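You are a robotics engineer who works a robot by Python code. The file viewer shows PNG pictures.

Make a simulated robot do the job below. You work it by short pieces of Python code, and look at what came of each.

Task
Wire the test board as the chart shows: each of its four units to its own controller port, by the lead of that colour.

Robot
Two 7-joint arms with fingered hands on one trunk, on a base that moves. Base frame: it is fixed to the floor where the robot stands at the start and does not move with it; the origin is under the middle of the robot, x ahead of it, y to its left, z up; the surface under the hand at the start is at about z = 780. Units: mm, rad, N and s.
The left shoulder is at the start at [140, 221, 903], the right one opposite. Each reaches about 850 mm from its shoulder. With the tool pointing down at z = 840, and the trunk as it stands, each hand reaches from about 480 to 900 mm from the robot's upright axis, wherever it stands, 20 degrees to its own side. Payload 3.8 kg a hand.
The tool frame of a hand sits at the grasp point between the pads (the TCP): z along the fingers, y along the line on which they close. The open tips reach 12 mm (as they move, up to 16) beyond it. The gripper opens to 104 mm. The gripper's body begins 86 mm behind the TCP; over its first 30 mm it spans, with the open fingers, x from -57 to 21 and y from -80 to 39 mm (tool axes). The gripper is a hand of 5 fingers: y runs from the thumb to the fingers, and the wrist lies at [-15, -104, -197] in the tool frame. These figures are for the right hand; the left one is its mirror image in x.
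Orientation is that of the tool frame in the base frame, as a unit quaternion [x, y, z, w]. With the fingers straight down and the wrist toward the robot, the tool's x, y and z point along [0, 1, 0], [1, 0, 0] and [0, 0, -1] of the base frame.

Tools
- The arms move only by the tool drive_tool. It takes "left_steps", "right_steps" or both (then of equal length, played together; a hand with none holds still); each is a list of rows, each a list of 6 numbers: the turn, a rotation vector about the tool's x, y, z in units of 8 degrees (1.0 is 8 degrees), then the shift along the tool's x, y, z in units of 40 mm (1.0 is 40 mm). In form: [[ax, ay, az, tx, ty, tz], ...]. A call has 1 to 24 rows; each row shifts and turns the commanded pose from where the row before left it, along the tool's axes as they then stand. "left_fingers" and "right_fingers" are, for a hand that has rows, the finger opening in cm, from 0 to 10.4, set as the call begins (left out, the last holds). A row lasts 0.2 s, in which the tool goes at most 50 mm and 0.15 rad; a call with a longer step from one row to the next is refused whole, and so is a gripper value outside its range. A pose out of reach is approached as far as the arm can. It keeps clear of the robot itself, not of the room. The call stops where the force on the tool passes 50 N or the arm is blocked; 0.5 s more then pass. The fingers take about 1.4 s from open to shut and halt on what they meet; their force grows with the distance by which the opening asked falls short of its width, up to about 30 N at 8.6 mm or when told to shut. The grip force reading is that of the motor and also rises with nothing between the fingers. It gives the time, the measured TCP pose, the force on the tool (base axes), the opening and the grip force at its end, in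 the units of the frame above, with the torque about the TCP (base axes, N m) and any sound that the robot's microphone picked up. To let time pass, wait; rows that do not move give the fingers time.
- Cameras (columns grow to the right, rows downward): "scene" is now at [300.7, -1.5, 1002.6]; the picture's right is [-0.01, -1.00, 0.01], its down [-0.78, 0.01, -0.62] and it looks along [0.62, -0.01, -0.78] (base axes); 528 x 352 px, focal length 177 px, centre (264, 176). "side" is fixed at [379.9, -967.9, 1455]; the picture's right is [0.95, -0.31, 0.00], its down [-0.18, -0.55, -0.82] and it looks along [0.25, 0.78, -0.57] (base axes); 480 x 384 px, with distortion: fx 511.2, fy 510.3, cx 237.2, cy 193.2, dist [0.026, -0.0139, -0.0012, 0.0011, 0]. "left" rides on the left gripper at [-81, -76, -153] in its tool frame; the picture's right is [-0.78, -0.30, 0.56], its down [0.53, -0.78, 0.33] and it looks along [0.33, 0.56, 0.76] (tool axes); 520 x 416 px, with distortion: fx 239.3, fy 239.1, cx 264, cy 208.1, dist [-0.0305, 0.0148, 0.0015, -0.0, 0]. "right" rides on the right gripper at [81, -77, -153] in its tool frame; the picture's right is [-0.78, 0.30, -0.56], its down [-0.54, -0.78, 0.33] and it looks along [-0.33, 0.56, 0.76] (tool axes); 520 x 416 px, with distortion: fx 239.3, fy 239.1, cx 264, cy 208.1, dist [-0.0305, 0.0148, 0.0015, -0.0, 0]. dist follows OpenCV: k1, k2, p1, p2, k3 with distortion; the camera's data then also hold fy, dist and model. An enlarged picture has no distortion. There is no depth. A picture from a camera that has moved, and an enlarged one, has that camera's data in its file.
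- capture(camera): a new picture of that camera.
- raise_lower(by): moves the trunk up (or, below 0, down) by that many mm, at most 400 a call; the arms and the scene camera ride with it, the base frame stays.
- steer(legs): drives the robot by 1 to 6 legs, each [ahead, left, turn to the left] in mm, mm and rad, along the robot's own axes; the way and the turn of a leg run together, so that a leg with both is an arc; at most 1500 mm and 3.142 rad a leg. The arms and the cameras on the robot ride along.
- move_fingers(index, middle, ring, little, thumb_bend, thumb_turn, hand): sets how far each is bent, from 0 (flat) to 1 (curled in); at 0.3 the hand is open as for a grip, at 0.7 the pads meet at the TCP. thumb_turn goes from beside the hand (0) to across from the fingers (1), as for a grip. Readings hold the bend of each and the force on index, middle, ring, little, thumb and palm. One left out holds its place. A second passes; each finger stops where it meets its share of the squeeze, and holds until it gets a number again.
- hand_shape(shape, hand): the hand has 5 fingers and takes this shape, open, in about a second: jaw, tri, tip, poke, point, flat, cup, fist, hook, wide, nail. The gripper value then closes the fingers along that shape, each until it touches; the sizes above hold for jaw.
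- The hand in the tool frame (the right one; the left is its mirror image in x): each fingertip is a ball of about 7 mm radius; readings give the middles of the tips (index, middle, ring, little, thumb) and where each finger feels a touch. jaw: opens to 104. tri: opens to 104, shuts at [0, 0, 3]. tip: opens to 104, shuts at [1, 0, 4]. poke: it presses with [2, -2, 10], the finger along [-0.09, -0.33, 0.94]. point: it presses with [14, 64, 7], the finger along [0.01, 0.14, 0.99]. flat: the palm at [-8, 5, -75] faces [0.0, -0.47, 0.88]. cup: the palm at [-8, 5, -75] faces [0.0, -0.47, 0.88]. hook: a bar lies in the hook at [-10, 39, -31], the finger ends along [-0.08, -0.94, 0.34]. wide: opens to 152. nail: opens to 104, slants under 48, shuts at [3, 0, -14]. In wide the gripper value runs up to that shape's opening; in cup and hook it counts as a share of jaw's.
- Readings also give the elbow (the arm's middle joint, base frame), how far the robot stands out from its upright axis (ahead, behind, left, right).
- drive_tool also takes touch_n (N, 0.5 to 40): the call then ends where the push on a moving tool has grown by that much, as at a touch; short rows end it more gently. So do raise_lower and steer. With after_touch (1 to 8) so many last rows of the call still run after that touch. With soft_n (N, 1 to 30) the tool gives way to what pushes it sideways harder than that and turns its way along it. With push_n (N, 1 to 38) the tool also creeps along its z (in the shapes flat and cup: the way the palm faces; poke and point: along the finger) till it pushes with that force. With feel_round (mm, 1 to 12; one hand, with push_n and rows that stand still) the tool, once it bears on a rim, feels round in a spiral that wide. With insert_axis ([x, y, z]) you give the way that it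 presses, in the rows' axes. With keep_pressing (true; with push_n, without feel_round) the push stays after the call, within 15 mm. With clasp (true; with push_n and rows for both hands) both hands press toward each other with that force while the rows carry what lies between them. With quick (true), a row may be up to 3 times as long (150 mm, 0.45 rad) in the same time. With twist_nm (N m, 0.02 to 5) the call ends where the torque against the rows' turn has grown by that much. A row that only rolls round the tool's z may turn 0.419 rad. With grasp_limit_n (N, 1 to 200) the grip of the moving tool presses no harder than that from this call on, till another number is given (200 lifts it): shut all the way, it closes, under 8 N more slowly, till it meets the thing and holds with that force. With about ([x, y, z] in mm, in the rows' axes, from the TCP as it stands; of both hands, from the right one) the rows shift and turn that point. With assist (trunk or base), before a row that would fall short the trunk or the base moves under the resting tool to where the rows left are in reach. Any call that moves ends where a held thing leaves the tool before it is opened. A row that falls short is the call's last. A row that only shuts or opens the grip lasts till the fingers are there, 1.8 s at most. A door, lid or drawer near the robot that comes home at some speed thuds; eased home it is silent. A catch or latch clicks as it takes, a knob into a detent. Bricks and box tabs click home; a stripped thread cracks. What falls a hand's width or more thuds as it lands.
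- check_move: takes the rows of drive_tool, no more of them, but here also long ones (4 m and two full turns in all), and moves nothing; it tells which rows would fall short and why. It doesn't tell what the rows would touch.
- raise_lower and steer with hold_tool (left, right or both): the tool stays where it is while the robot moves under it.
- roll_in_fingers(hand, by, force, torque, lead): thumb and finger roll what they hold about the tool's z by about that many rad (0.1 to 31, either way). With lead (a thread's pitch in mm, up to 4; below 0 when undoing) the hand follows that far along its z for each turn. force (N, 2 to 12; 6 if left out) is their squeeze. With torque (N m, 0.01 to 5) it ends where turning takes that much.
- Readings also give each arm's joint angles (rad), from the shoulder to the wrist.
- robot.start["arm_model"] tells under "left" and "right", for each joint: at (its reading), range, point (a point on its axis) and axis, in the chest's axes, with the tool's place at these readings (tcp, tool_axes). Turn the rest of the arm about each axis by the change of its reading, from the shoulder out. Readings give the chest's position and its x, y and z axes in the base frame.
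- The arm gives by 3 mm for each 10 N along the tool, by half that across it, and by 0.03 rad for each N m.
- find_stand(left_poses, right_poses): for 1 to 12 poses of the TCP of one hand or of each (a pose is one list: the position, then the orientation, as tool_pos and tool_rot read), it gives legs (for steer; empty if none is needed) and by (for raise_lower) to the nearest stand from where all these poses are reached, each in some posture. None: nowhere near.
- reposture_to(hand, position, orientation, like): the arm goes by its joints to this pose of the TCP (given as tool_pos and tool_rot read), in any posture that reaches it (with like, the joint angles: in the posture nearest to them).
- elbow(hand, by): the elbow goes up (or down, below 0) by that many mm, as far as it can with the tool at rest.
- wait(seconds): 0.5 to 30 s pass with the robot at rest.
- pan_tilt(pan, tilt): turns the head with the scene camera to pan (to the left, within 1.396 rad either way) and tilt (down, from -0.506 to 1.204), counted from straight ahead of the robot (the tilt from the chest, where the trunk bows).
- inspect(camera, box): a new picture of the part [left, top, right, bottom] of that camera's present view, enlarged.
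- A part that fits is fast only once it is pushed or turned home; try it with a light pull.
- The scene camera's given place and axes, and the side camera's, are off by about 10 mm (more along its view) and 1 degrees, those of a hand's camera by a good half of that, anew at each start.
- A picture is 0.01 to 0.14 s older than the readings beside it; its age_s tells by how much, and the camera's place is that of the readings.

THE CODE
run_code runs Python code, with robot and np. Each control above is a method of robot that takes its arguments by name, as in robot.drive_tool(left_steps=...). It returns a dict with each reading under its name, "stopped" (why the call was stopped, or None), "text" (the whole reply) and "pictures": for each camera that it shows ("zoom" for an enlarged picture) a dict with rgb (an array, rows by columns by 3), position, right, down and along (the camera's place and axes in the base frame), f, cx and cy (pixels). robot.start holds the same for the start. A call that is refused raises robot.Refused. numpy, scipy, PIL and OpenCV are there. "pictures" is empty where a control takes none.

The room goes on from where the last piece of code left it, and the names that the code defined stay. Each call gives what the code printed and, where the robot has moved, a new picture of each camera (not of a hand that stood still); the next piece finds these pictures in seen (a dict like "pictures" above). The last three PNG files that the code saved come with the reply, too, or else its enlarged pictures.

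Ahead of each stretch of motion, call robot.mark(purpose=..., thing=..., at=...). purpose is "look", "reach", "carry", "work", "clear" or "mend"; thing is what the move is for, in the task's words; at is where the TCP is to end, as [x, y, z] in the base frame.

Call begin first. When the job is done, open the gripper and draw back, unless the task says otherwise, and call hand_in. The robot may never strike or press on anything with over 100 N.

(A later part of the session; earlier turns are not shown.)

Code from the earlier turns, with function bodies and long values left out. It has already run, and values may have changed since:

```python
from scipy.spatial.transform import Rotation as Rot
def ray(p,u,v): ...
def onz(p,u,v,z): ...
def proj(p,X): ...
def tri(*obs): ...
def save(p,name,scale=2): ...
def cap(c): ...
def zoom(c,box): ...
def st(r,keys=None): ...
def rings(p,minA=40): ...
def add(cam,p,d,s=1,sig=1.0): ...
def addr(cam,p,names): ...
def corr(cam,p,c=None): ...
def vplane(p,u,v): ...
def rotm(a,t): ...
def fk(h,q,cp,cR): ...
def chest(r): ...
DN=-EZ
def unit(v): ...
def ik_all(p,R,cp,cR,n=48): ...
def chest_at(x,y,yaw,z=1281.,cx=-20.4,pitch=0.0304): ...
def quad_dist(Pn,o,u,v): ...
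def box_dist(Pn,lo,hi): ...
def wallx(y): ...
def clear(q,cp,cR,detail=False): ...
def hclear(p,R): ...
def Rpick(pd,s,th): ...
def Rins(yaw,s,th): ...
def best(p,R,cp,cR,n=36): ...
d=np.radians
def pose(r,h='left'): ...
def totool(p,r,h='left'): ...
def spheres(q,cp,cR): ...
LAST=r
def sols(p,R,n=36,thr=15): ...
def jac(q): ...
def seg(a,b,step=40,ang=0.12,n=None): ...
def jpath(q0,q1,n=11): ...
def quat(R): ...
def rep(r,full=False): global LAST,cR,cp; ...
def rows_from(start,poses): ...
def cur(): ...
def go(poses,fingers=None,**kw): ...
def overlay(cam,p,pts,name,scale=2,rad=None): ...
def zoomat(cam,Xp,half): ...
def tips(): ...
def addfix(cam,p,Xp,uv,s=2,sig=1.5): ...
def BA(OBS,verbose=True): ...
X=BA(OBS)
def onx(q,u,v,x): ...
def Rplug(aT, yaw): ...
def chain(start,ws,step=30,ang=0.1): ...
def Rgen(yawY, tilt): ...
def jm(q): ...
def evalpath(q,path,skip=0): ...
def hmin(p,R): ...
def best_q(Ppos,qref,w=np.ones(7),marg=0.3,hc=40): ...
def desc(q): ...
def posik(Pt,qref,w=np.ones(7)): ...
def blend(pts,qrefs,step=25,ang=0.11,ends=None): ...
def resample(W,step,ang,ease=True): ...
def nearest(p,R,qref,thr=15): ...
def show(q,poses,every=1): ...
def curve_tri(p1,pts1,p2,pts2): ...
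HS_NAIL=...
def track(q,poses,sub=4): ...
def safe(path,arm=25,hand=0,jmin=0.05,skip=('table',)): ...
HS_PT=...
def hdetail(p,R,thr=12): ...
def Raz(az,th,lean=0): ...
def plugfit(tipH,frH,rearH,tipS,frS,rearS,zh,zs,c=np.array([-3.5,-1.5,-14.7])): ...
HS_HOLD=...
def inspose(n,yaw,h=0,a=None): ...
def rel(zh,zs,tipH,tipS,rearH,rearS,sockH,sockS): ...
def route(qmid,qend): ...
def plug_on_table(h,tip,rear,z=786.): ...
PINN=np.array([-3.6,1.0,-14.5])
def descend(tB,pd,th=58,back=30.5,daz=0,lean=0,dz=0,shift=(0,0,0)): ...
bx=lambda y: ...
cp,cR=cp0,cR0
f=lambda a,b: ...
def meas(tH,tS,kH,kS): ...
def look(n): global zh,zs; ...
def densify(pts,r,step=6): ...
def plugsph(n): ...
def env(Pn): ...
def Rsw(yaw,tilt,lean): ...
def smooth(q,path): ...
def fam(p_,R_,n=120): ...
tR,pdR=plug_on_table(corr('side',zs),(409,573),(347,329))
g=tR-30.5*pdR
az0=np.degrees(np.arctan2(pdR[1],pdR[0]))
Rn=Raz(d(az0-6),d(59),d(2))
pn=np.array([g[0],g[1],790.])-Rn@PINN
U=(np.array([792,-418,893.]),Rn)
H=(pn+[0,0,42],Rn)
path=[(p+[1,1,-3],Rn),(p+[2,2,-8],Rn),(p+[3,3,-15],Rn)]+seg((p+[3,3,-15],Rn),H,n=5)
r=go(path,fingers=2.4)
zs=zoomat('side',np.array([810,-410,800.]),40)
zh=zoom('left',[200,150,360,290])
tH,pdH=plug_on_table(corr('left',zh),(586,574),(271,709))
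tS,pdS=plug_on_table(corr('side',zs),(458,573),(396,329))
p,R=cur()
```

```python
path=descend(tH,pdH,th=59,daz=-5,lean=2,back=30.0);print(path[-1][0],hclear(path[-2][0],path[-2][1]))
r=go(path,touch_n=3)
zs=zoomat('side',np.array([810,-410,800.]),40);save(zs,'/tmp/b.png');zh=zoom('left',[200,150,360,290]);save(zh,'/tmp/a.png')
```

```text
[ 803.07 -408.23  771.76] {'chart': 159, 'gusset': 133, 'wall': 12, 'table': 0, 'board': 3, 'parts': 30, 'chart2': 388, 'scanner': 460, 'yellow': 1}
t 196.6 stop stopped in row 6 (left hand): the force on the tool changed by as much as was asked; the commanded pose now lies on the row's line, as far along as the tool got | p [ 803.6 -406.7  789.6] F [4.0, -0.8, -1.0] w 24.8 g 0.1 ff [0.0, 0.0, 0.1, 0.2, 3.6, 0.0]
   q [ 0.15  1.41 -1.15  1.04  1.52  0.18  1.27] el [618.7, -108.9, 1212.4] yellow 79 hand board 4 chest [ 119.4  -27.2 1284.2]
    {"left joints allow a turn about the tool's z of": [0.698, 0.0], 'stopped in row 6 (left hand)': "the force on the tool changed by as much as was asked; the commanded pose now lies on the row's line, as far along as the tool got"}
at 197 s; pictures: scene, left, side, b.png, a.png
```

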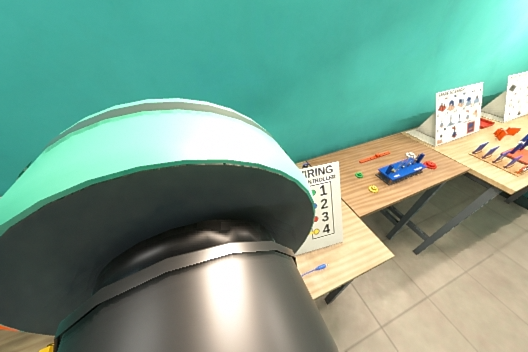

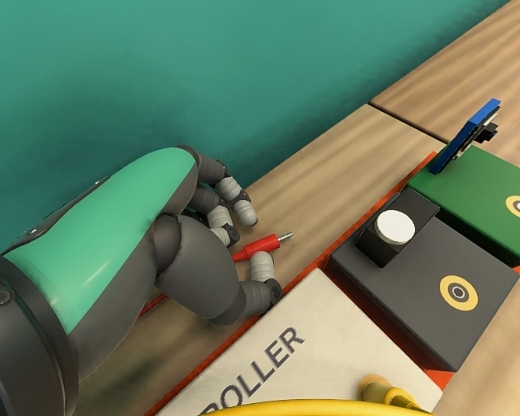

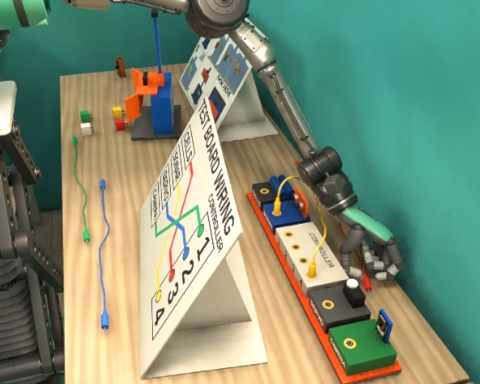

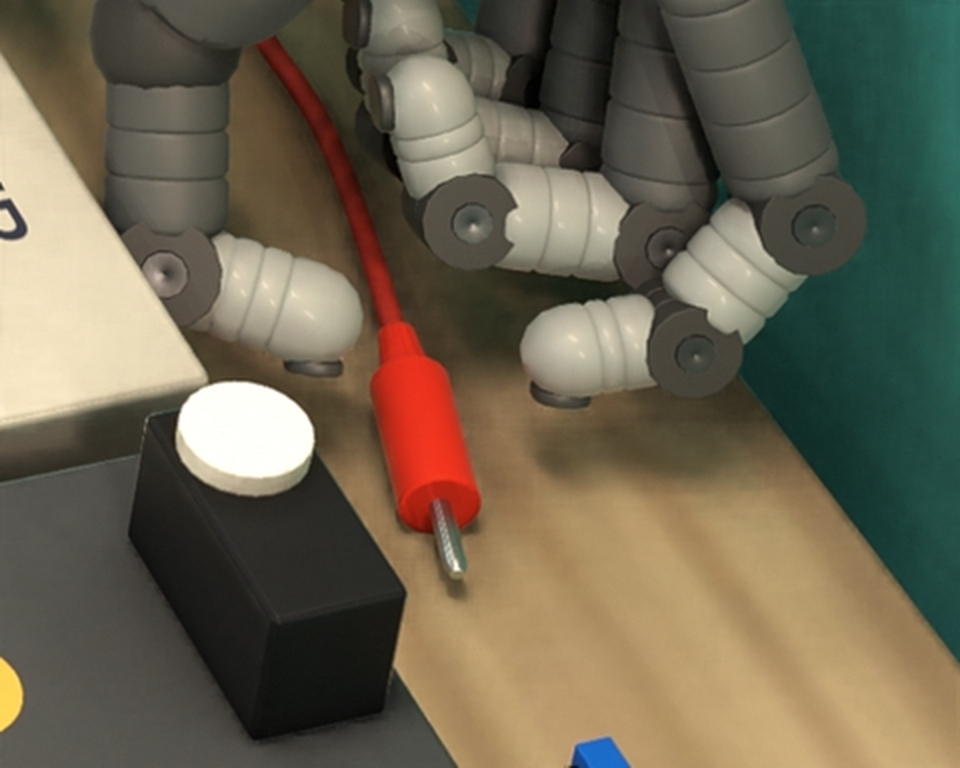

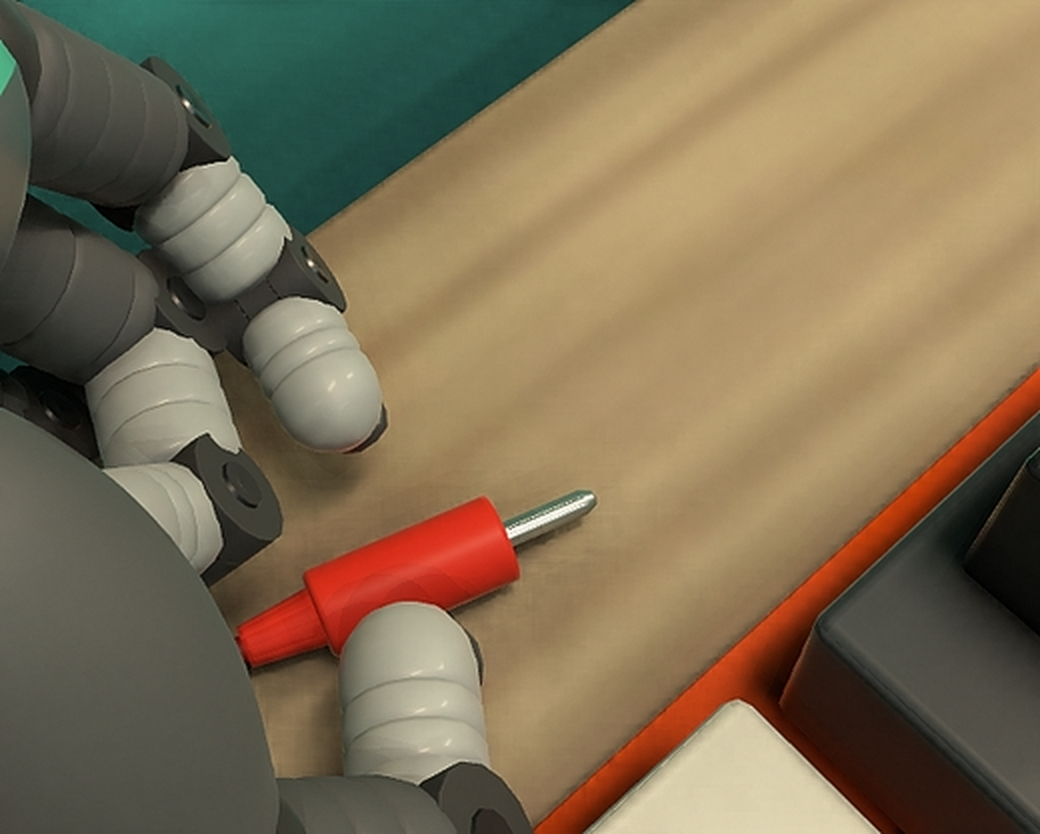

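```python
yv=cur()[1][:,1]*[1,1,0];yv=unit(yv)
Rn=Raz(np.arctan2(pdH[1],pdH[0])+d(-6),d(59),d(2.5));g=tH-pdH*30+yv*4.8;g[2]=790;pB=g-Rn@PINN
p,R=cur();print(hclear(pB,Rn))
path=[(np.r_[pB[:2],p[2]],Rn)]*2+seg((np.r_[pB[:2],p[2]],Rn),(pB+[0,0,-4],Rn),step=3)
r=go(path[:2]);r=go(path[2:],touch_n=3)
zs=zoomat('side',np.array([810,-410,800.]),40);save(zs,'/tmp/b.png');zh=zoom('left',[200,150,360,290]);save(zh,'/tmp/a.png')
```

```text
{'chart': 165, 'gusset': 140, 'wall': 6, 'table': 0, 'board': 8, 'parts': 35, 'chart2': 390, 'scanner': 464, 'yellow': 5}
t 197.5 stop None | p [ 806.7 -409.3  792.2] F [0.5, 0.7, 0.1] w 25.8 g 0.0 ff [0.0, 0.0, 0.0, 0.0, 0.2, 0.1]
   q [ 0.21  1.4  -1.19  1.01  1.31  0.17  1.47] el [618.6, -111.8, 1213.1] yellow 83 hand wall 7 chest [ 118.8  -27.  1284.2]
    {"left joints allow a turn about the tool's z of": [0.698, 0.0]}
t 198.9 stop stopped in row 5 (left hand): the force on the tool changed by as much as was asked; the commanded pose now lies on the row's line, as far along as the tool got | p [ 805.4 -411.1  782. ] F [0.0, -1.1, 1.3] w 23.6 g 0.0 ff [0.0, 0.0, 0.1, 0.1, 1.0, 0.0]
   q [ 0.24  1.36 -1.23  0.94  1.22  0.19  1.57] el [613.1, -117.0, 1195.9] yellow 74 hand board 6 chest [ 118.7  -27.  1284.2]
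    {"left joints allow a turn about the tool's z of": [0.524, -1.396], 'stopped in row 5 (left hand)': "the force on the tool changed by as much as was asked; the commanded pose now lies on the row's line, as far along as the tool got"}
at 199 s; pictures: scene, left, side, b.png, a.png
```

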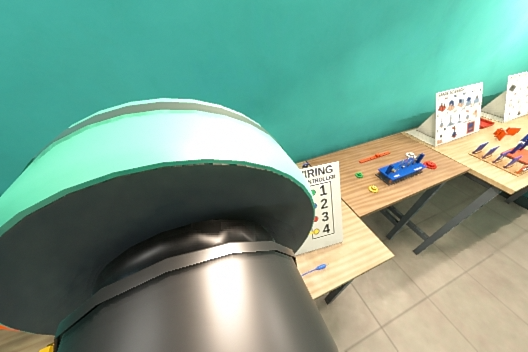

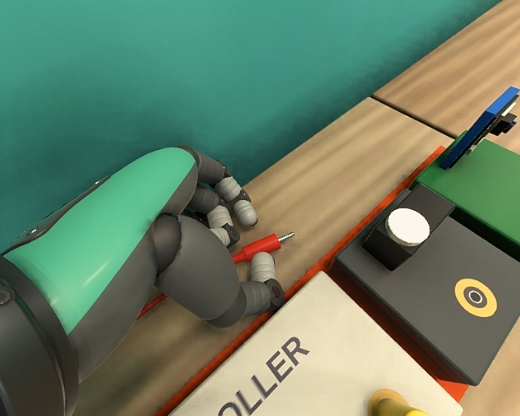

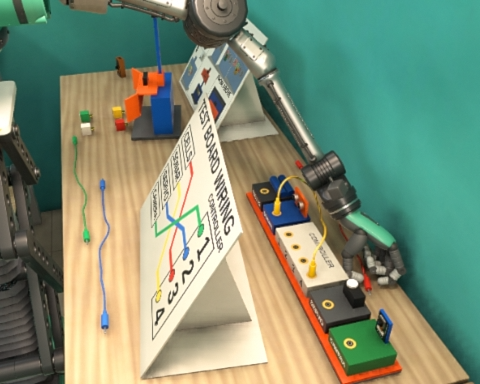

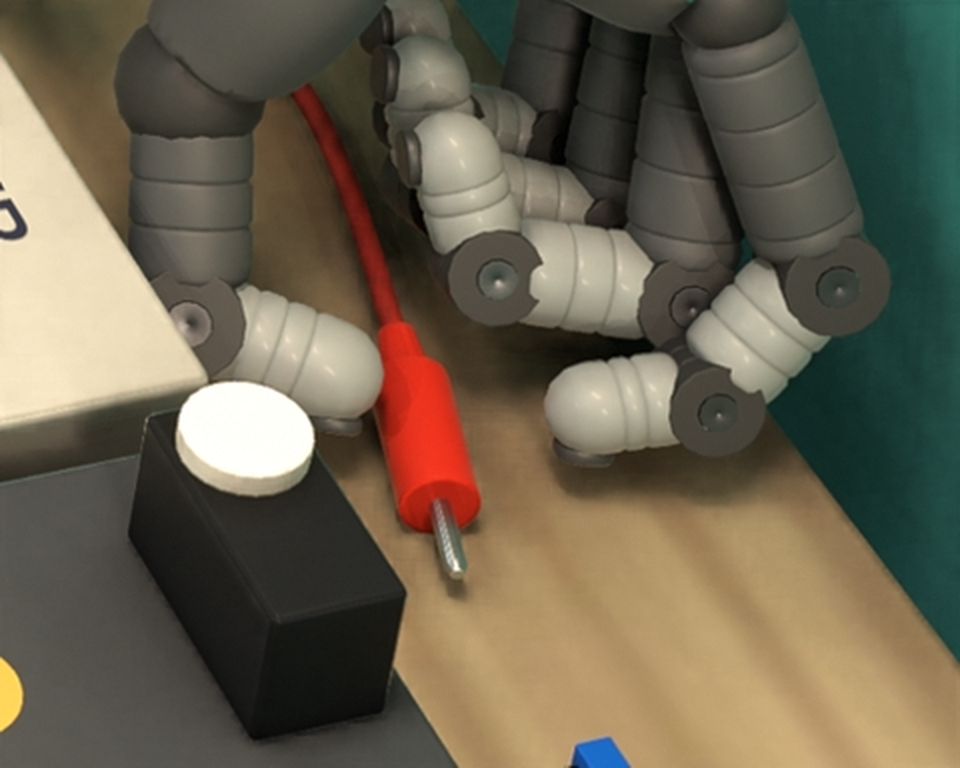

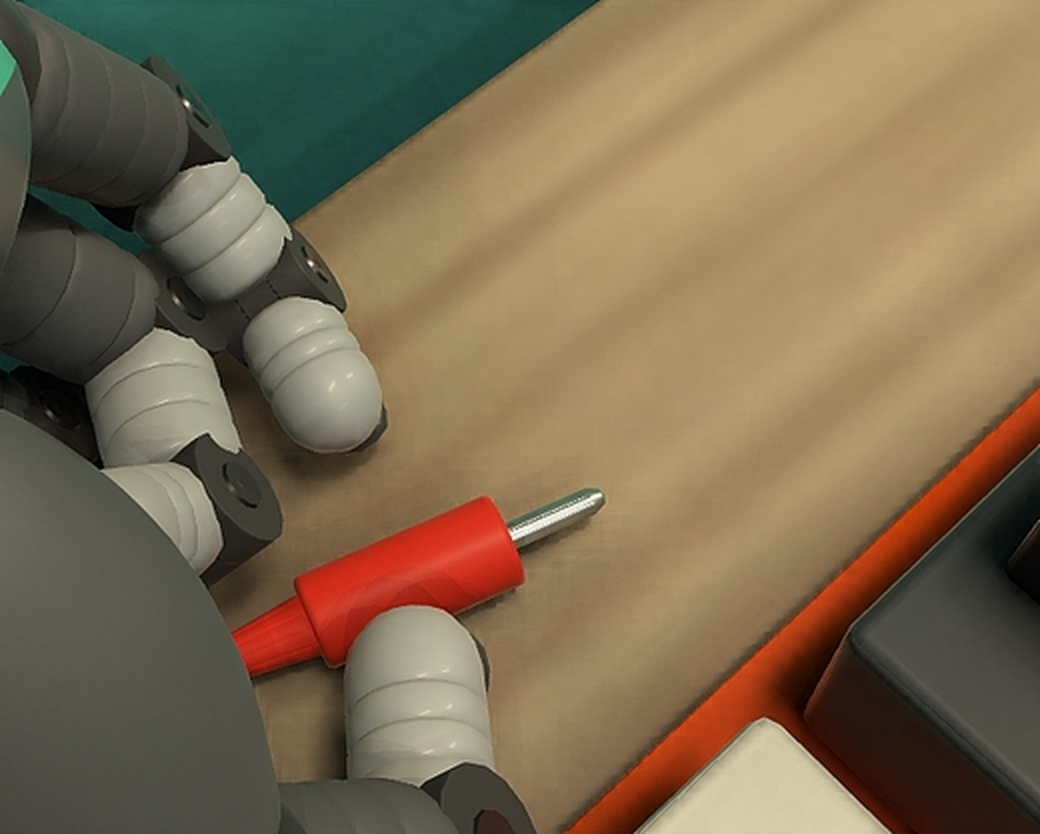

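```python
print(r['text']);print(tips());print({k:np.round(v,1) for k,v in X.items()})
p,R=cur()
h=corr('left',zh)
for z in (786,790,794): print(z,onz(h,900/2,515/2,z),onz(h,650/2,745/2,z))
print('ctrl corner',onz(h,765/2,720/2,820))
```

```text
time_s: 198.9
left_tool_pos: [805.4, -411.1, 782.0]
left_tool_rot: [0.814, 0.514, -0.241, 0.125]
left_ft_force: [0.0, -1.1, 1.3]
left_torque: [0.05, 0.04, 0.01]
left_gripper_width: 23.6
left_finger_force: 0.0
left_shape: nail
left_bend: [0.72, 0.93, 0.95, 0.96, 0.5, 1.0]
left_finger forces: [0.0, 0.0, 0.1, 0.1, 1.0, 0.0]
left_fingertips: [[-3.1, 18.9, -13.9], [9.0, -3.9, -47.4], [24.7, -7.0, -56.1], [36.0, -7.9, -61.7], [-1.8, -20.2, -14.1]]
left_touch: [-, -, -, -, [3.2, -45.8, -12.4]]
left_joint angles: [0.243, 1.356, -1.227, 0.944, 1.215, 0.187, 1.571]
left_elbow: [613.1, -117.0, 1195.9]
right_tool_pos: [-326.3, -477.5, 1353.0]
right_tool_rot: [1.0, -0.022, 0.0, -0.002]
right_ft_force: [-0.4, 0.4, -0.1]
right_torque: [0.03, 0.03, -0.01]
right_gripper_width: 103.9
right_finger_force: 0.1
right_shape: jaw
right_bend: [0.3, 0.3, 0.3, 0.3, 0.3, 0.97]
right_finger forces: [0.0, 0.0, 0.0, 0.0, 0.0, 0.1]
right_fingertips: [[6.1, 58.1, 3.5], [-11.0, 59.2, 3.4], [-28.0, 58.3, 0.4], [-43.2, 56.6, -18.5], [0.5, -59.5, 2.5]]
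right_joint angles: [0.051, 2.037, 0.387, 1.599, 1.953, -1.293, 0.202]
right_elbow: [-362.4, -67.7, 1423.5]
left joints allow a turn about the tool's z of: [0.524, -1.396]
trunk travel left (down, up): [-354.0, 102.0]
robot x, y, heading: [117.8, -49.5, -1.614]
stands out: [525.0, 390.0, 772.0, 547.0]
chest position: [118.7, -27.0, 1284.2]
chest axes: [[-0.0445, -0.9986, -0.0293], [0.999, -0.0446, 0.0], [-0.0013, -0.0292, 0.9996]]
head pan, tilt: [1.201, 0.75]
stopped in row 5 (left hand): the force on the tool changed by as much as was asked; the commanded pose now lies on the row's line, as far along as the tool got
{'idx': array([ 824.91, -415.56,  794.63]), 'mid': array([ 817.61, -381.02,  817.9 ]), 'ring': array([ 822.71, -363.54,  817.29]), 'lit': array([ 827.4 , -351.85,  816.22]), 'thumb': array([ 790.37, -397.24,  795.85])}
{'CAMERA': array([ 695.1, -536.6,  819.7]), 'CELLS': array([ 715.8, -122.3,  819.6]), 'SERVO': array([ 699.2, -456.4,  819.6]), 'SONAR': array([ 711.8, -202.3,  819.6]), 'bL': array([391.2,  89.7, 786.1]), 'bR': array([ 347.5, -372.8,  786.1]), 'c2BL': array([692.5, 596.8, 785.6]), 'c2TR': array([ 826.4,  170.5, 1045.3]), 'cBL': array([457.1, -58. , 784.9]), 'cBR': array([ 388.8, -471.3,  783.2]), 'cTL': array([ 606.3,  -81.1, 1045.1]), 'cTR': array([ 537.6, -496.5, 1045.7]), 'dB': array([ 486.8, -385.9,  930.4]), 'dG': array([ 511. , -390.4,  972.4]), 'dR': array([ 463.1, -381.5,  888. ]), 'dY': array([ 439.1, -377.7,  846.9]), 'gL': array([343. , 324. , 786.2]), 'gR': array([ 338.5, -139.8,  786.2]), 'p1': array([ 708.4, -272.2,  819.5]), 'p2': array([ 706.5, -310.4,  819.6]), 'p3': array([ 704.8, -348.3,  819.5]), 'p4': array([ 703. , -386.1,  819.4]), 'rL': array([856.3,  27.1, 785.9]), 'rR': array([ 838.5, -438.8,  785.8]), 'yL': array([819.6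,  -4.9, 786. ]), 'yR': array([ 801.1, -470.4,  786.3])}
786 [ 768.4  -455.45  786.  ] [ 771.01 -412.53  786.  ]
790 [ 767.93 -453.33  790.  ] [ 770.47 -411.46  790.  ]
794 [ 767.45 -451.21  794.  ] [ 769.93 -410.4   794.  ]
ctrl corner [ 760.68 -412.53  820.  ]
at 199 s; pictures: none, as the robot has not moved
```

```python
p,R=cur();print(p+R@[3.2,-45.8,-12.4])
r=go([(p+yv*1.0+[0,0,0],R),(p+yv*2.0+[0,0,-0.7],R),(p+yv*2.8+[0,0,-1.8],R)],fingers=1.65)
p,R=cur()
r=go([(p+yv*0.6+[0,0,-1.5],R),(p+yv*1.0+[0,0,-3],R),(p+yv*1.0+[0,0,-5],R),(p+yv*1.0+[0,0,-7],R),(p+yv*1.0+[0,0,-9],R)],touch_n=3);print(LAST['left_touch'],tips())
zs=zoomat('side',np.array([810,-410,800.]),40);save(zs,'/tmp/b.png');zh=zoom('left',[200,150,360,290]);save(zh,'/tmp/a.png')
```

```text
[ 768.74 -382.84  792.93]
t 200.3 stop None | p [ 808.9 -412.   779.7] F [0.1, 0.2, 0.7] w 16.9 g 0.0 ff [0.1, 0.0, 0.1, 0.0, 0.1, 0.0]
   q [ 0.27  1.34 -1.25  0.92  1.16  0.19  1.62] el [616.5, -118.9, 1194.8] chart 72 hand table 4 chest [ 118.8  -27.  1284.2]
    {"left joints allow a turn about the tool's z of": [0.524, -1.396]}
t 201.9 stop stopped in row 5 (left hand): the force on the tool changed by as much as was asked; the commanded pose now lies on the row's line, as far along as the tool got | p [ 811.6 -413.7  774.7] F [-0.4, 0.6, 3.1] w 16.4 g 0.1 ff [1.6, 0.0, 0.2, 0.1, 0.0, 0.1]
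   q [ 0.31  1.31 -1.29  0.87  1.09  0.2   1.7 ] el [609.0, -125.6, 1188.7] chart 66 hand table -1 chest [ 118.8  -26.9 1284.2]
    {"left joints allow a turn about the tool's z of": [0.349, -0.175], 'stopped in row 5 (left hand)': "the force on the tool changed by as much as was asked; the commanded pose now lies on the row's line, as far along as the tool got"}
[[2.2, 17.8, -7.7], None, [34.5, 24.5, -28.3], None, None] {'idx': array([ 826.8 , -416.24,  787.3 ]), 'mid': array([ 823.39, -383.28,  811.15]), 'ring': array([ 828.64, -366.24,  808.87]), 'lit': array([ 833.53, -354.48,  809.01]), 'thumb': array([ 799.97, -402.52,  789.6 ])}
at 202 s; pictures: scene, left, side, b.png, a.png
```

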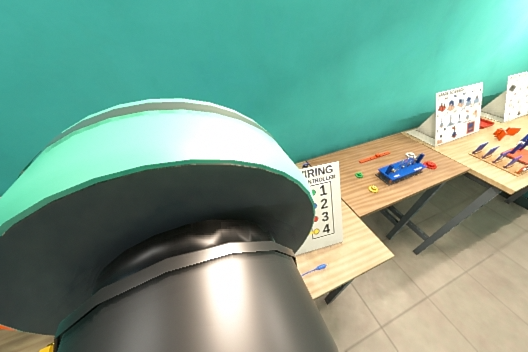

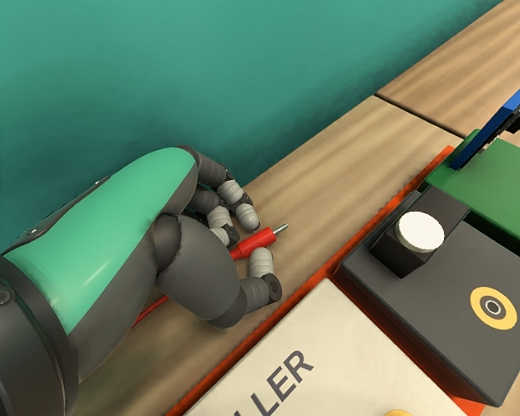

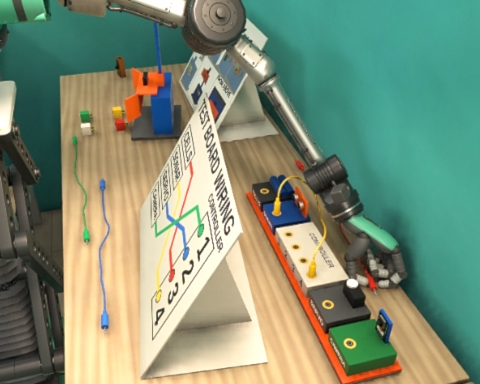

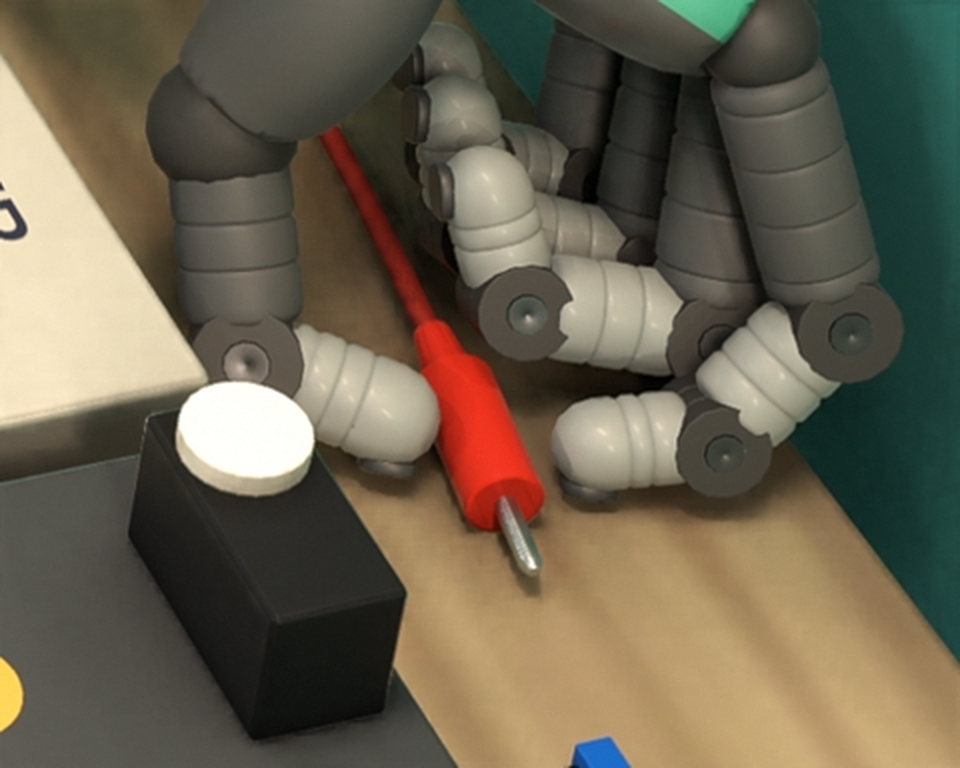

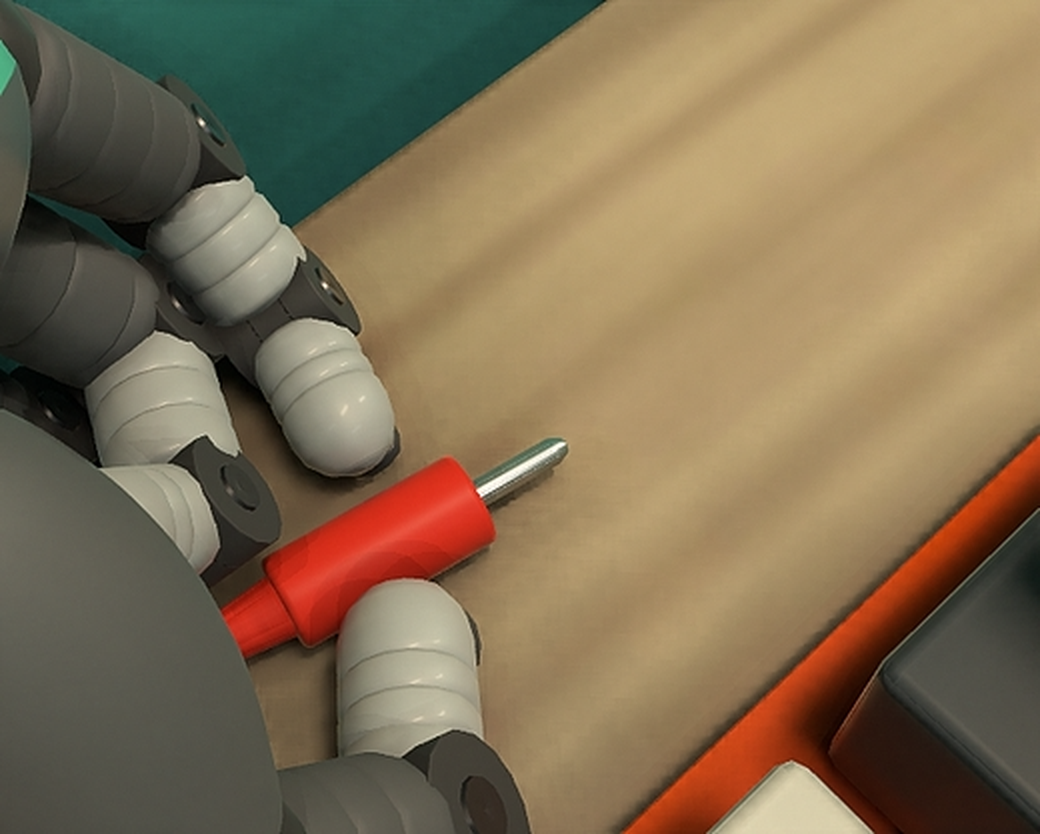

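```python
tH,pdH=plug_on_table(corr('left',zh),(567,444),(238,634));tS,pdS=plug_on_table(corr('side',zs),(533,571),(430,327))
p,R=cur();pin=p+R@PINN;print('back',(tH-pin)@pdH,'side',np.cross(pdH,pin-tH)[2],'hand az',np.degrees(np.arctan2(R[1,1],R[0,1]))-90)
for daz in (-4,-7,-10):
    Rn=Raz(np.arctan2(pdH[1],pdH[0])+d(daz),d(59),d(1.5));g=tH-pdH*30.5;g[2]=790;pB=g-Rn@PINN
    print(daz,pB,hclear(pB,Rn),'knuckle',pB+Rn@[-1,-35,-21])
print('knuckle now',p+R@[-1,-35,-21])
```

```text
tip [ 806.61 -435.08  786.  ] len 45.8 az -102.6
tip [ 806.58 -435.52  786.  ] len 50.6 az -103.1
back 25.912526456259005 side 2.838745395521099 hand az -116.15361878438422
-4 [ 810.68 -409.12  775.75] {'chart': 149, 'gusset': 116, 'wall': 7, 'table': 1, 'board': 4, 'parts': 31, 'chart2': 397, 'scanner': 465, 'yellow': -4} knuckle [ 780.44 -389.74  795.17]
-7 [ 810.48 -408.98  775.75] {'chart': 154, 'gusset': 124, 'wall': 7, 'table': 1, 'board': 6, 'parts': 31, 'chart2': 394, 'scanner': 463, 'yellow': -2} knuckle [ 781.3  -388.05  795.17]
-10 [ 810.29 -408.83  775.75] {'chart': 160, 'gusset': 131, 'wall': 8, 'table': 1, 'board': 8, 'parts': 31, 'chart2': 391, 'scanner': 462, 'yellow': 1} knuckle [ 782.25 -386.4   795.17]
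knuckle now [ 785.36 -389.61  794.66]
at 202 s; pictures: none, as the robot has not moved
```

```python
Rn=Raz(np.arctan2(pdH[1],pdH[0])+d(-6),d(59),d(1.5));g=tH-pdH*30.7+yv*1.0;g[2]=790;pB=g-Rn@PINN
p,R=cur()
path=[(p+[0,0,3],R)]+seg((p+[0,0,3],R),(pB+[0,0,2.5],Rn),n=2)
r=go(path)
p,R=cur();r=go([(p+[0,0,-2*i],R) for i in (1,2,3,4)],touch_n=3);print(LAST['left_touch'],tips())
zs=zoomat('side',np.array([810,-410,800.]),40);save(zs,'/tmp/b.png');zh=zoom('left',[200,150,360,290]);save(zh,'/tmp/a.png')
```

```text
t 203.7 stop None | p [ 812.3 -408.9  777.7] F [-0.3, 0.0, 0.5] w 17.2 g 0.1 ff [0.0, 0.0, 0.0, 0.0, 0.0, 0.0]
   q [-0.37  1.14 -0.16  1.02  0.76 -0.11  1.61] el [604.1, -69.3, 1151.9] chart 33 hand yellow 0 chest [ 118.2  -27.4 1282.3]
    {"left joints allow a turn about the tool's z of": [0.698, -1.396]}
t 205.2 stop stopped in row 4 (left hand): the force on the tool changed by as much as was asked; the commanded pose now lies on the row's line, as far along as the tool got | p [ 811.6 -408.4  774.4] F [0.7, -1.1, 1.1] w 17.5 g 0.1 ff [1.2, 0.0, 0.0, 0.0, 0.1, 0.0]
   q [-0.34  1.13 -0.18  1.    0.76 -0.1   1.6 ] el [601.0, -66.3, 1151.6] chart 30 hand yellow -4 chest [ 118.1  -27.6 1282.3]
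    {"left joints allow a turn about the tool's z of": [0.698, -1.396], 'stopped in row 4 (left hand)': "the force on the tool changed by as much as was asked; the commanded pose now lies on the row's line, as far along as the tool got"}
[[2.0, 19.9, -8.2], None, None, None, None] {'idx': array([ 827.85, -408.73,  787.21]), 'mid': array([ 818.39, -376.96,  811.28]), 'ring': array([ 821.64, -359.05,  808.67]), 'lit': array([ 824.96, -346.76,  808.85]), 'thumb': array([ 798.25, -396.44,  788.63])}
at 205 s; pictures: scene, left, side, b.png, a.png
```

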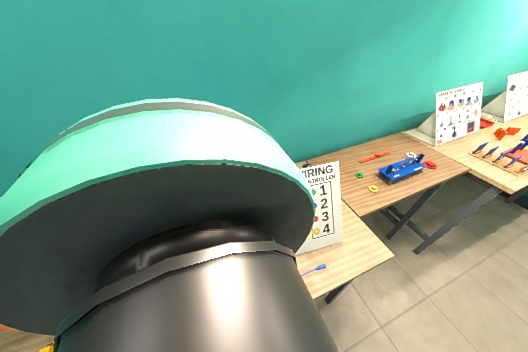

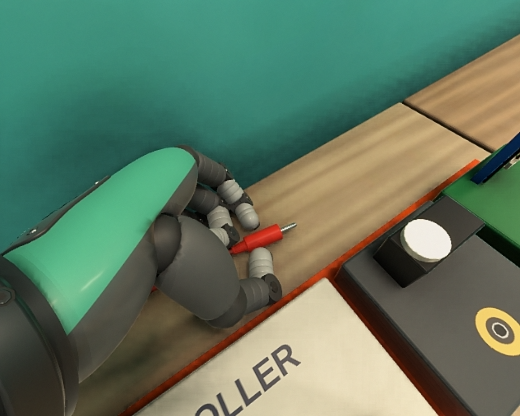

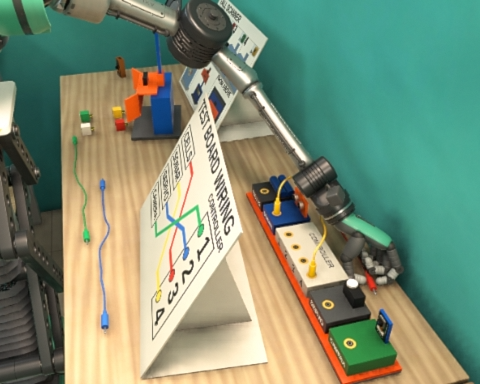

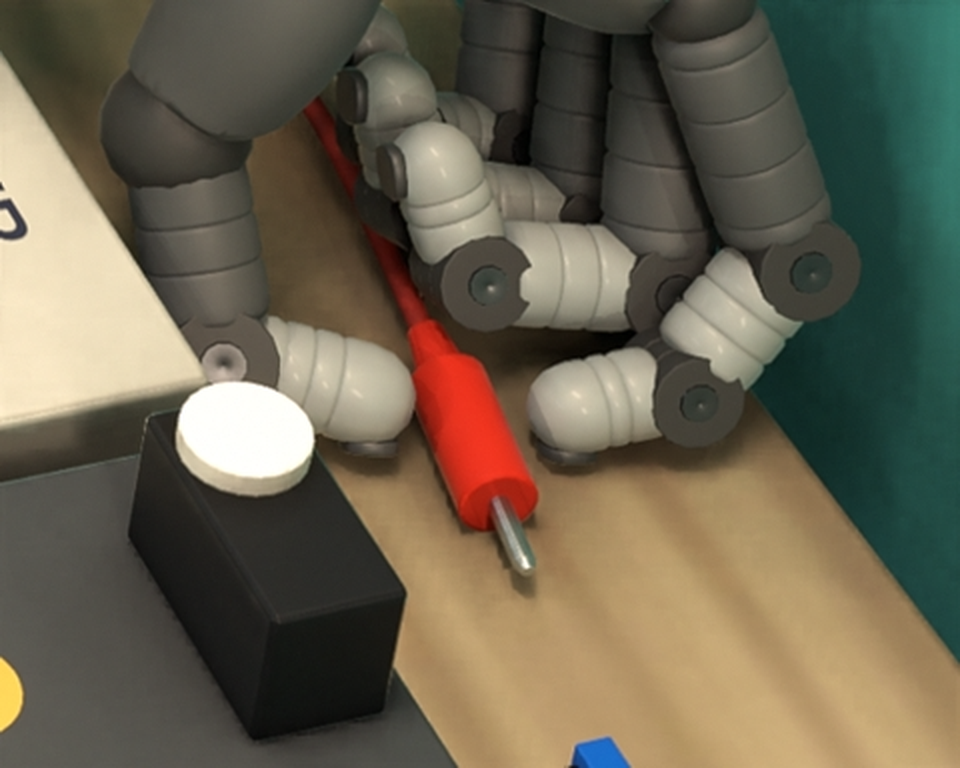

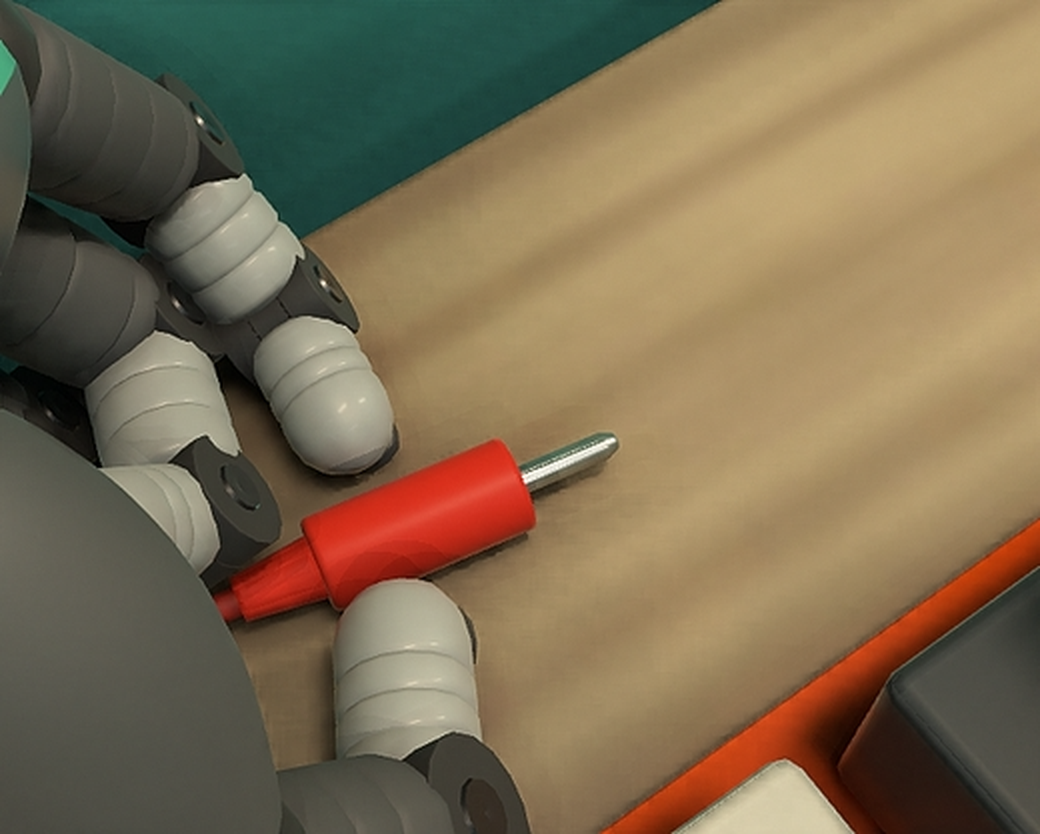

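```python
p,R=cur()
r=robot.drive_tool(left_steps=[[0]*6]*5,left_fingers=0,grasp_limit_n=8,push_n=3,insert_axis=list(R.T@DN));rep(r)
save(zoom('left',[200,150,360,290]),'/tmp/c.png')
HS=HS_HOLD
p,R=cur()
if LAST['left_gripper_width']>4 and LAST['left_finger_force']>3:
    robot.mark(purpose='carry',thing='red lead, first plug, to controller port 3',at=[710.,-355.,870.])
    lift=[(p+[0,0,8*k],R) for k in (1,2,3,4)]
    show(LAST['left_joint angles'],lift);r=go(lift)
zs=zoomat('side',np.array([810,-410,820.]),40);save(zs,'/tmp/b.png');zh=zoom('left',[200,150,360,290]);save(zh,'/tmp/a.png')
```

```text
t 207.7 stop None | p [ 811.4 -408.2  773.9] F [0.5, -0.2, 4.5] w 7.7 g 8.2 ff [8.1, 0.0, 0.0, 0.0, 7.0, 0.1]
   q [-0.34  1.13 -0.19  1.    0.76 -0.1   1.6 ] el [599.7, -68.7, 1151.4] chart 30 hand yellow -4 chest [ 117.7  -27.3 1282.3]
    {"left joints allow a turn about the tool's z of": [0.698, -1.396]}
0 [ 811. -408.  782.] [-0.4   1.14 -0.12  1.04  0.75 -0.12  1.61] el [ 602.  -64. 1156.] chart 35 hand yellow 3 pin -109 9 err 0.0
1 [ 811. -408.  790.] [-0.45  1.15 -0.07  1.08  0.74 -0.13  1.63] el [ 604.  -59. 1161.] chart 41 hand board 10 pin -109 9 err 0.0
2 [ 811. -408.  798.] [-0.5   1.16 -0.02  1.11  0.73 -0.15  1.64] el [ 606.  -55. 1167.] chart 47 hand wall 11 pin -109 9 err 0.0
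3 [ 811. -408.  806.] [-0.56  1.18  0.03  1.14  0.73 -0.16  1.66] el [ 608.  -52. 1173.] chart 52 hand wall 11 pin -109 9 err 0.0
t 208.8 stop None | p [ 811.4 -408.3  804.3] F [0.7, 0.6, 0.2] w 7.1 g 3.4 ff [2.9, 0.1, 0.0, 0.0, 2.9, 0.0]
   q [-0.55  1.17  0.03  1.14  0.73 -0.16  1.65] el [605.5, -50.4, 1171.1] chart 51 hand wall 11 chest [ 118.3  -27.7 1282.3]
    {"left joints allow a turn about the tool's z of": [0.873, -1.571]}
at 209 s; pictures: scene, left, side, c.png, b.png, a.png
```

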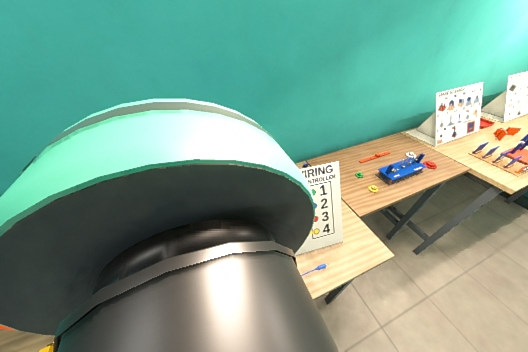

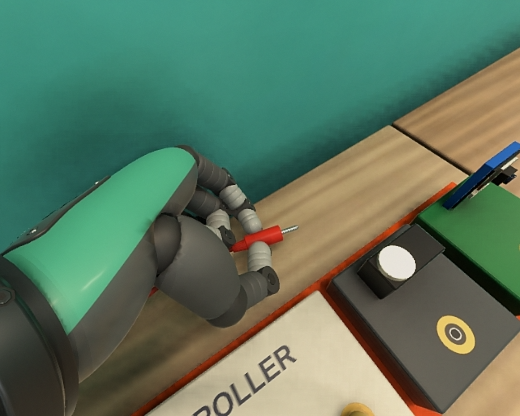

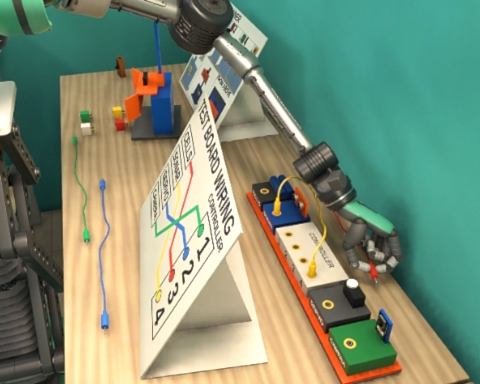

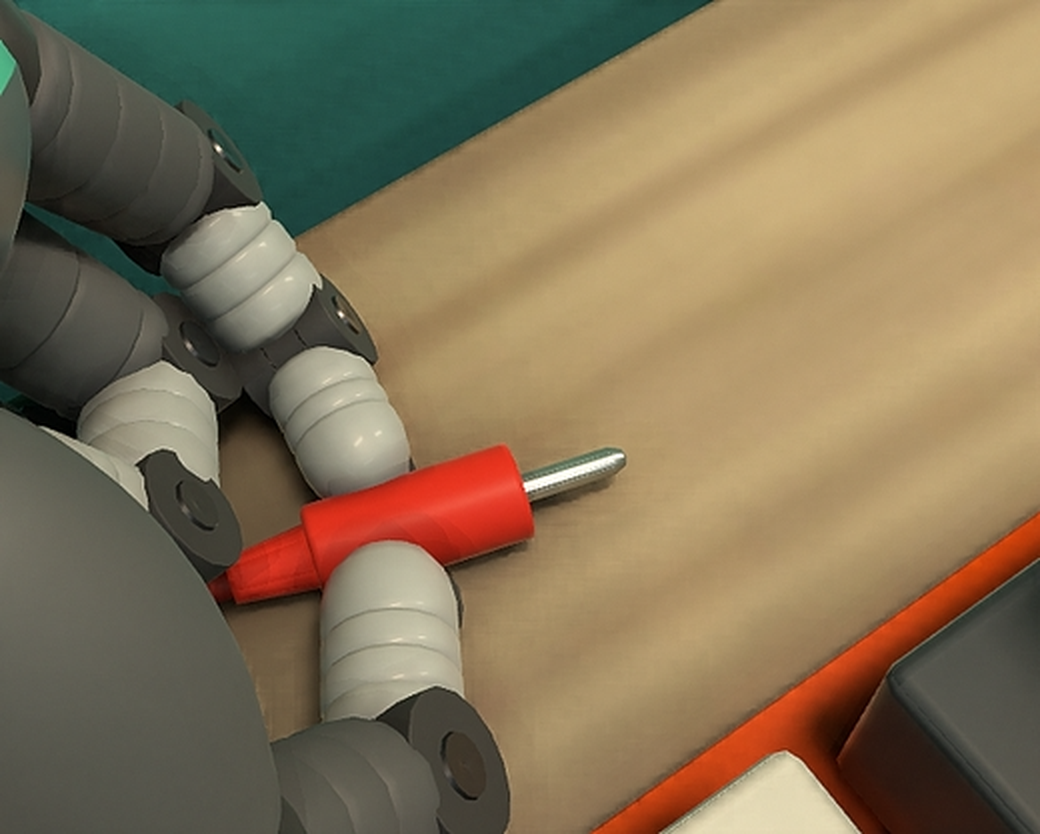

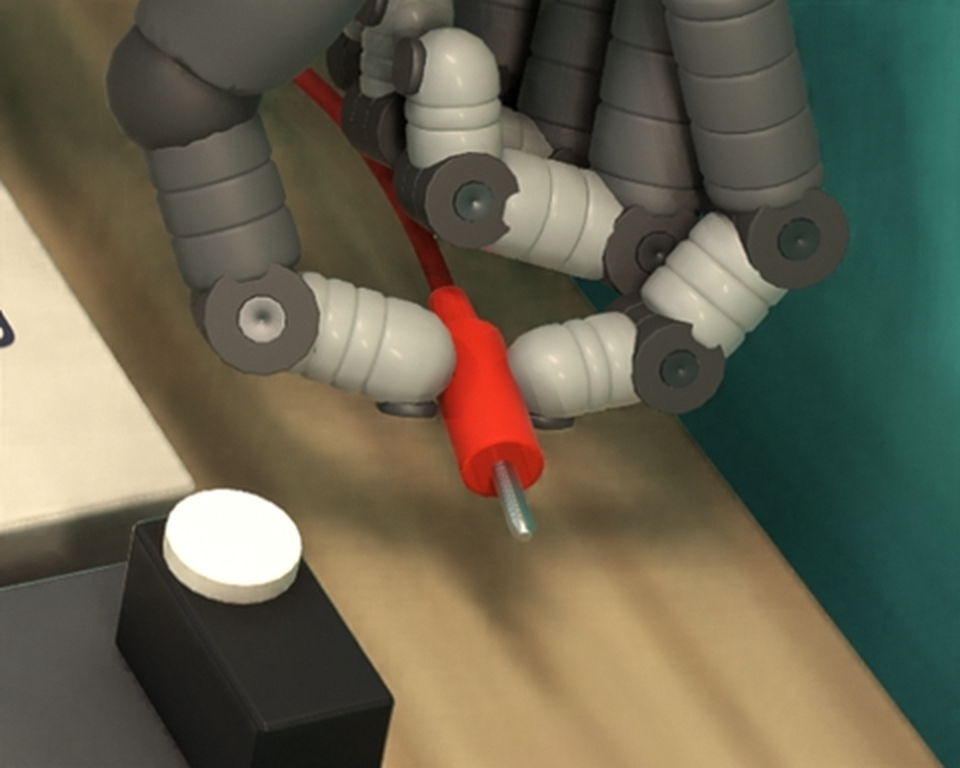

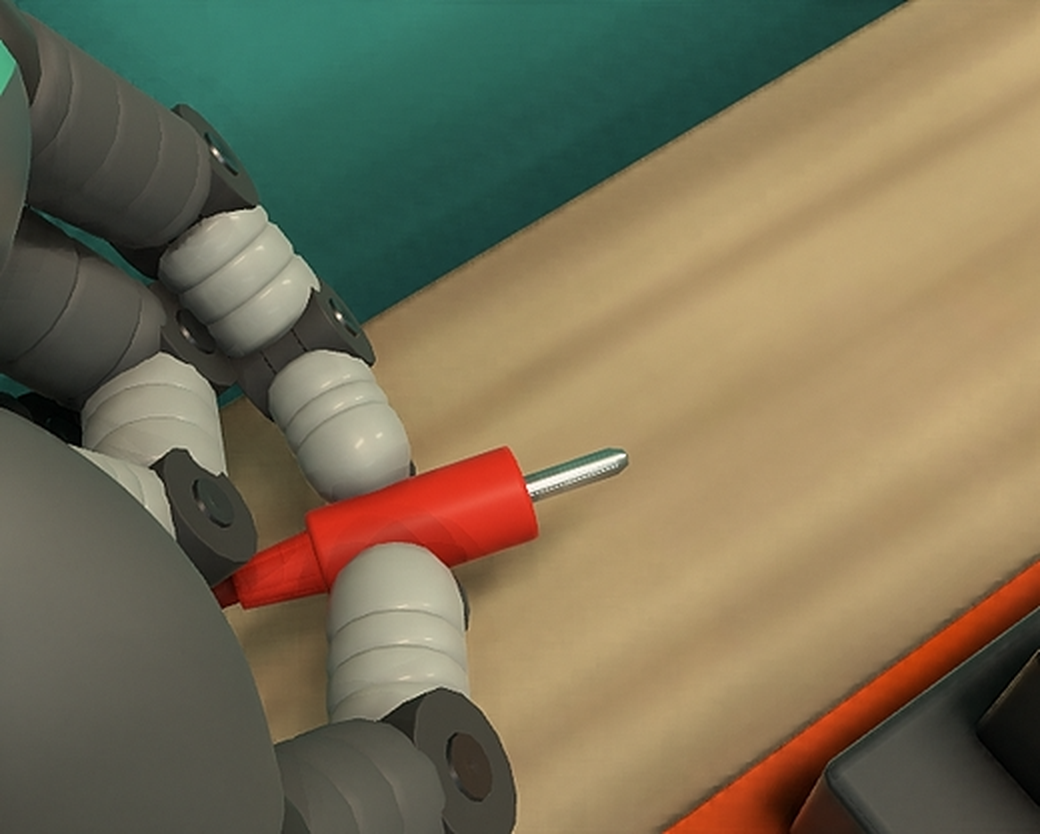

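```python
cpN,cRN=cp.copy(),cR.copy()
HS=HS_NAIL
for az in (-95,-110,-125,-140,-155):
    print('az',az)
    for y in (-640,-655,-670,-685):
        row=[]
        for x in (600,625,650,675,700,725):
            Rn=Raz(d(az),d(59));c=hclear(np.array([x,y,790.])-Rn@PINN,Rn);row.append(min(v for k,v in c.items() if k!='table'))
        print('  ',y,row)
for by in (-195,-230):
    cp,cR=chest_at(bx(by),by,-1.61)
    for x,y,az in ((650,-665,-110),(630,-655,-125),(680,-675,-110),(650,-665,-140),(680,-670,-95)):
        Rn=Raz(d(az),d(59));print(by,x,y,az,best(np.array([x,y,790.])-Rn@PINN,Rn,cp,cR))
cp,cR=cpN,cRN;HS=HS_HOLD
```

```text
az -95
   -640 [-11, 5, -9, -9, -9, -7]
   -655 [2, 7, -4, -4, -4, -3]
   -670 [15, 16, 10, 10, 10, 11]
   -685 [29, 29, 25, 25, 25, 26]
az -110
   -640 [5, -8, -8, -8, -8, -8]
   -655 [9, 6, 6, 6, 6, -2]
   -670 [17, 21, 21, 18, 17, 10]
   -685 [26, 36, 32, 24, 24, 18]
az -125
   -640 [8, 5, 5, 5, -4, -25]
   -655 [21, 20, 17, 15, 2, -11]
   -670 [36, 30, 19, 17, 12, -5]
   -685 [46, 34, 25, 24, 13, -3]
az -140
   -640 [22, 19, 15, 3, -18, -19]
   -655 [32, 19, 15, 9, -7, -12]
   -670 [34, 22, 19, 8, -8, -12]
   -685 [40, 29, 27, 10, -5, -8]
az -155
   -640 [21, 15, 7, -9, -12, -5]
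   -655 [23, 17, 6, -9, -12, -5]
   -670 [29, 24, 7, -8, -10, -3]
   -685 [35, 30, 11, -1, -3, 4]
-195 650 -665 -110 (np.float64(19.71280321781193), array([ 0.75,  1.25, -1.59,  1.34,  0.01, -0.56,  2.84]))
-195 630 -655 -125 (np.float64(27.454215101271245), array([ 0.29,  1.27, -1.04,  1.36, -0.15, -0.34,  2.63]))
-195 680 -675 -110 (np.float64(34.09303111379458), array([ 0.81,  1.22, -1.65,  1.21,  0.04, -0.46,  2.83]))
-195 650 -665 -140 (np.float64(61.33491676538628), array([ 1.06,  1.22, -2.09,  1.11, -1.58, -0.24, -2.05]))
-195 680 -670 -95 (np.float64(17.83014553665535), array([ 0.83,  1.18, -1.64,  1.26,  0.23, -0.72,  2.84]))
-230 650 -665 -110 (np.float64(22.289352743644663), array([ 0.16,  1.28, -0.93,  1.45, -0.05, -0.58,  2.71]))
-230 630 -655 -125 (np.float64(33.815467638047224), array([ 1.06,  1.35, -2.08,  1.46,  2.65,  0.44,  0.12]))
-230 680 -675 -110 (np.float64(37.927884655745046), array([ 0.28,  1.27, -1.04,  1.33, -0.02, -0.48,  2.7 ]))
-230 650 -665 -140 (np.float64(68.27710312479977), array([ 1.06,  1.31, -2.11,  1.22, -1.48, -0.29, -2.19]))
-230 680 -670 -95 (np.float64(23.53821360882276), array([ 1.35,  0.09,  2.42,  1.38,  0.06, -0.52, -1.22]))
at 209 s; pictures: none, as the robot has not moved
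```

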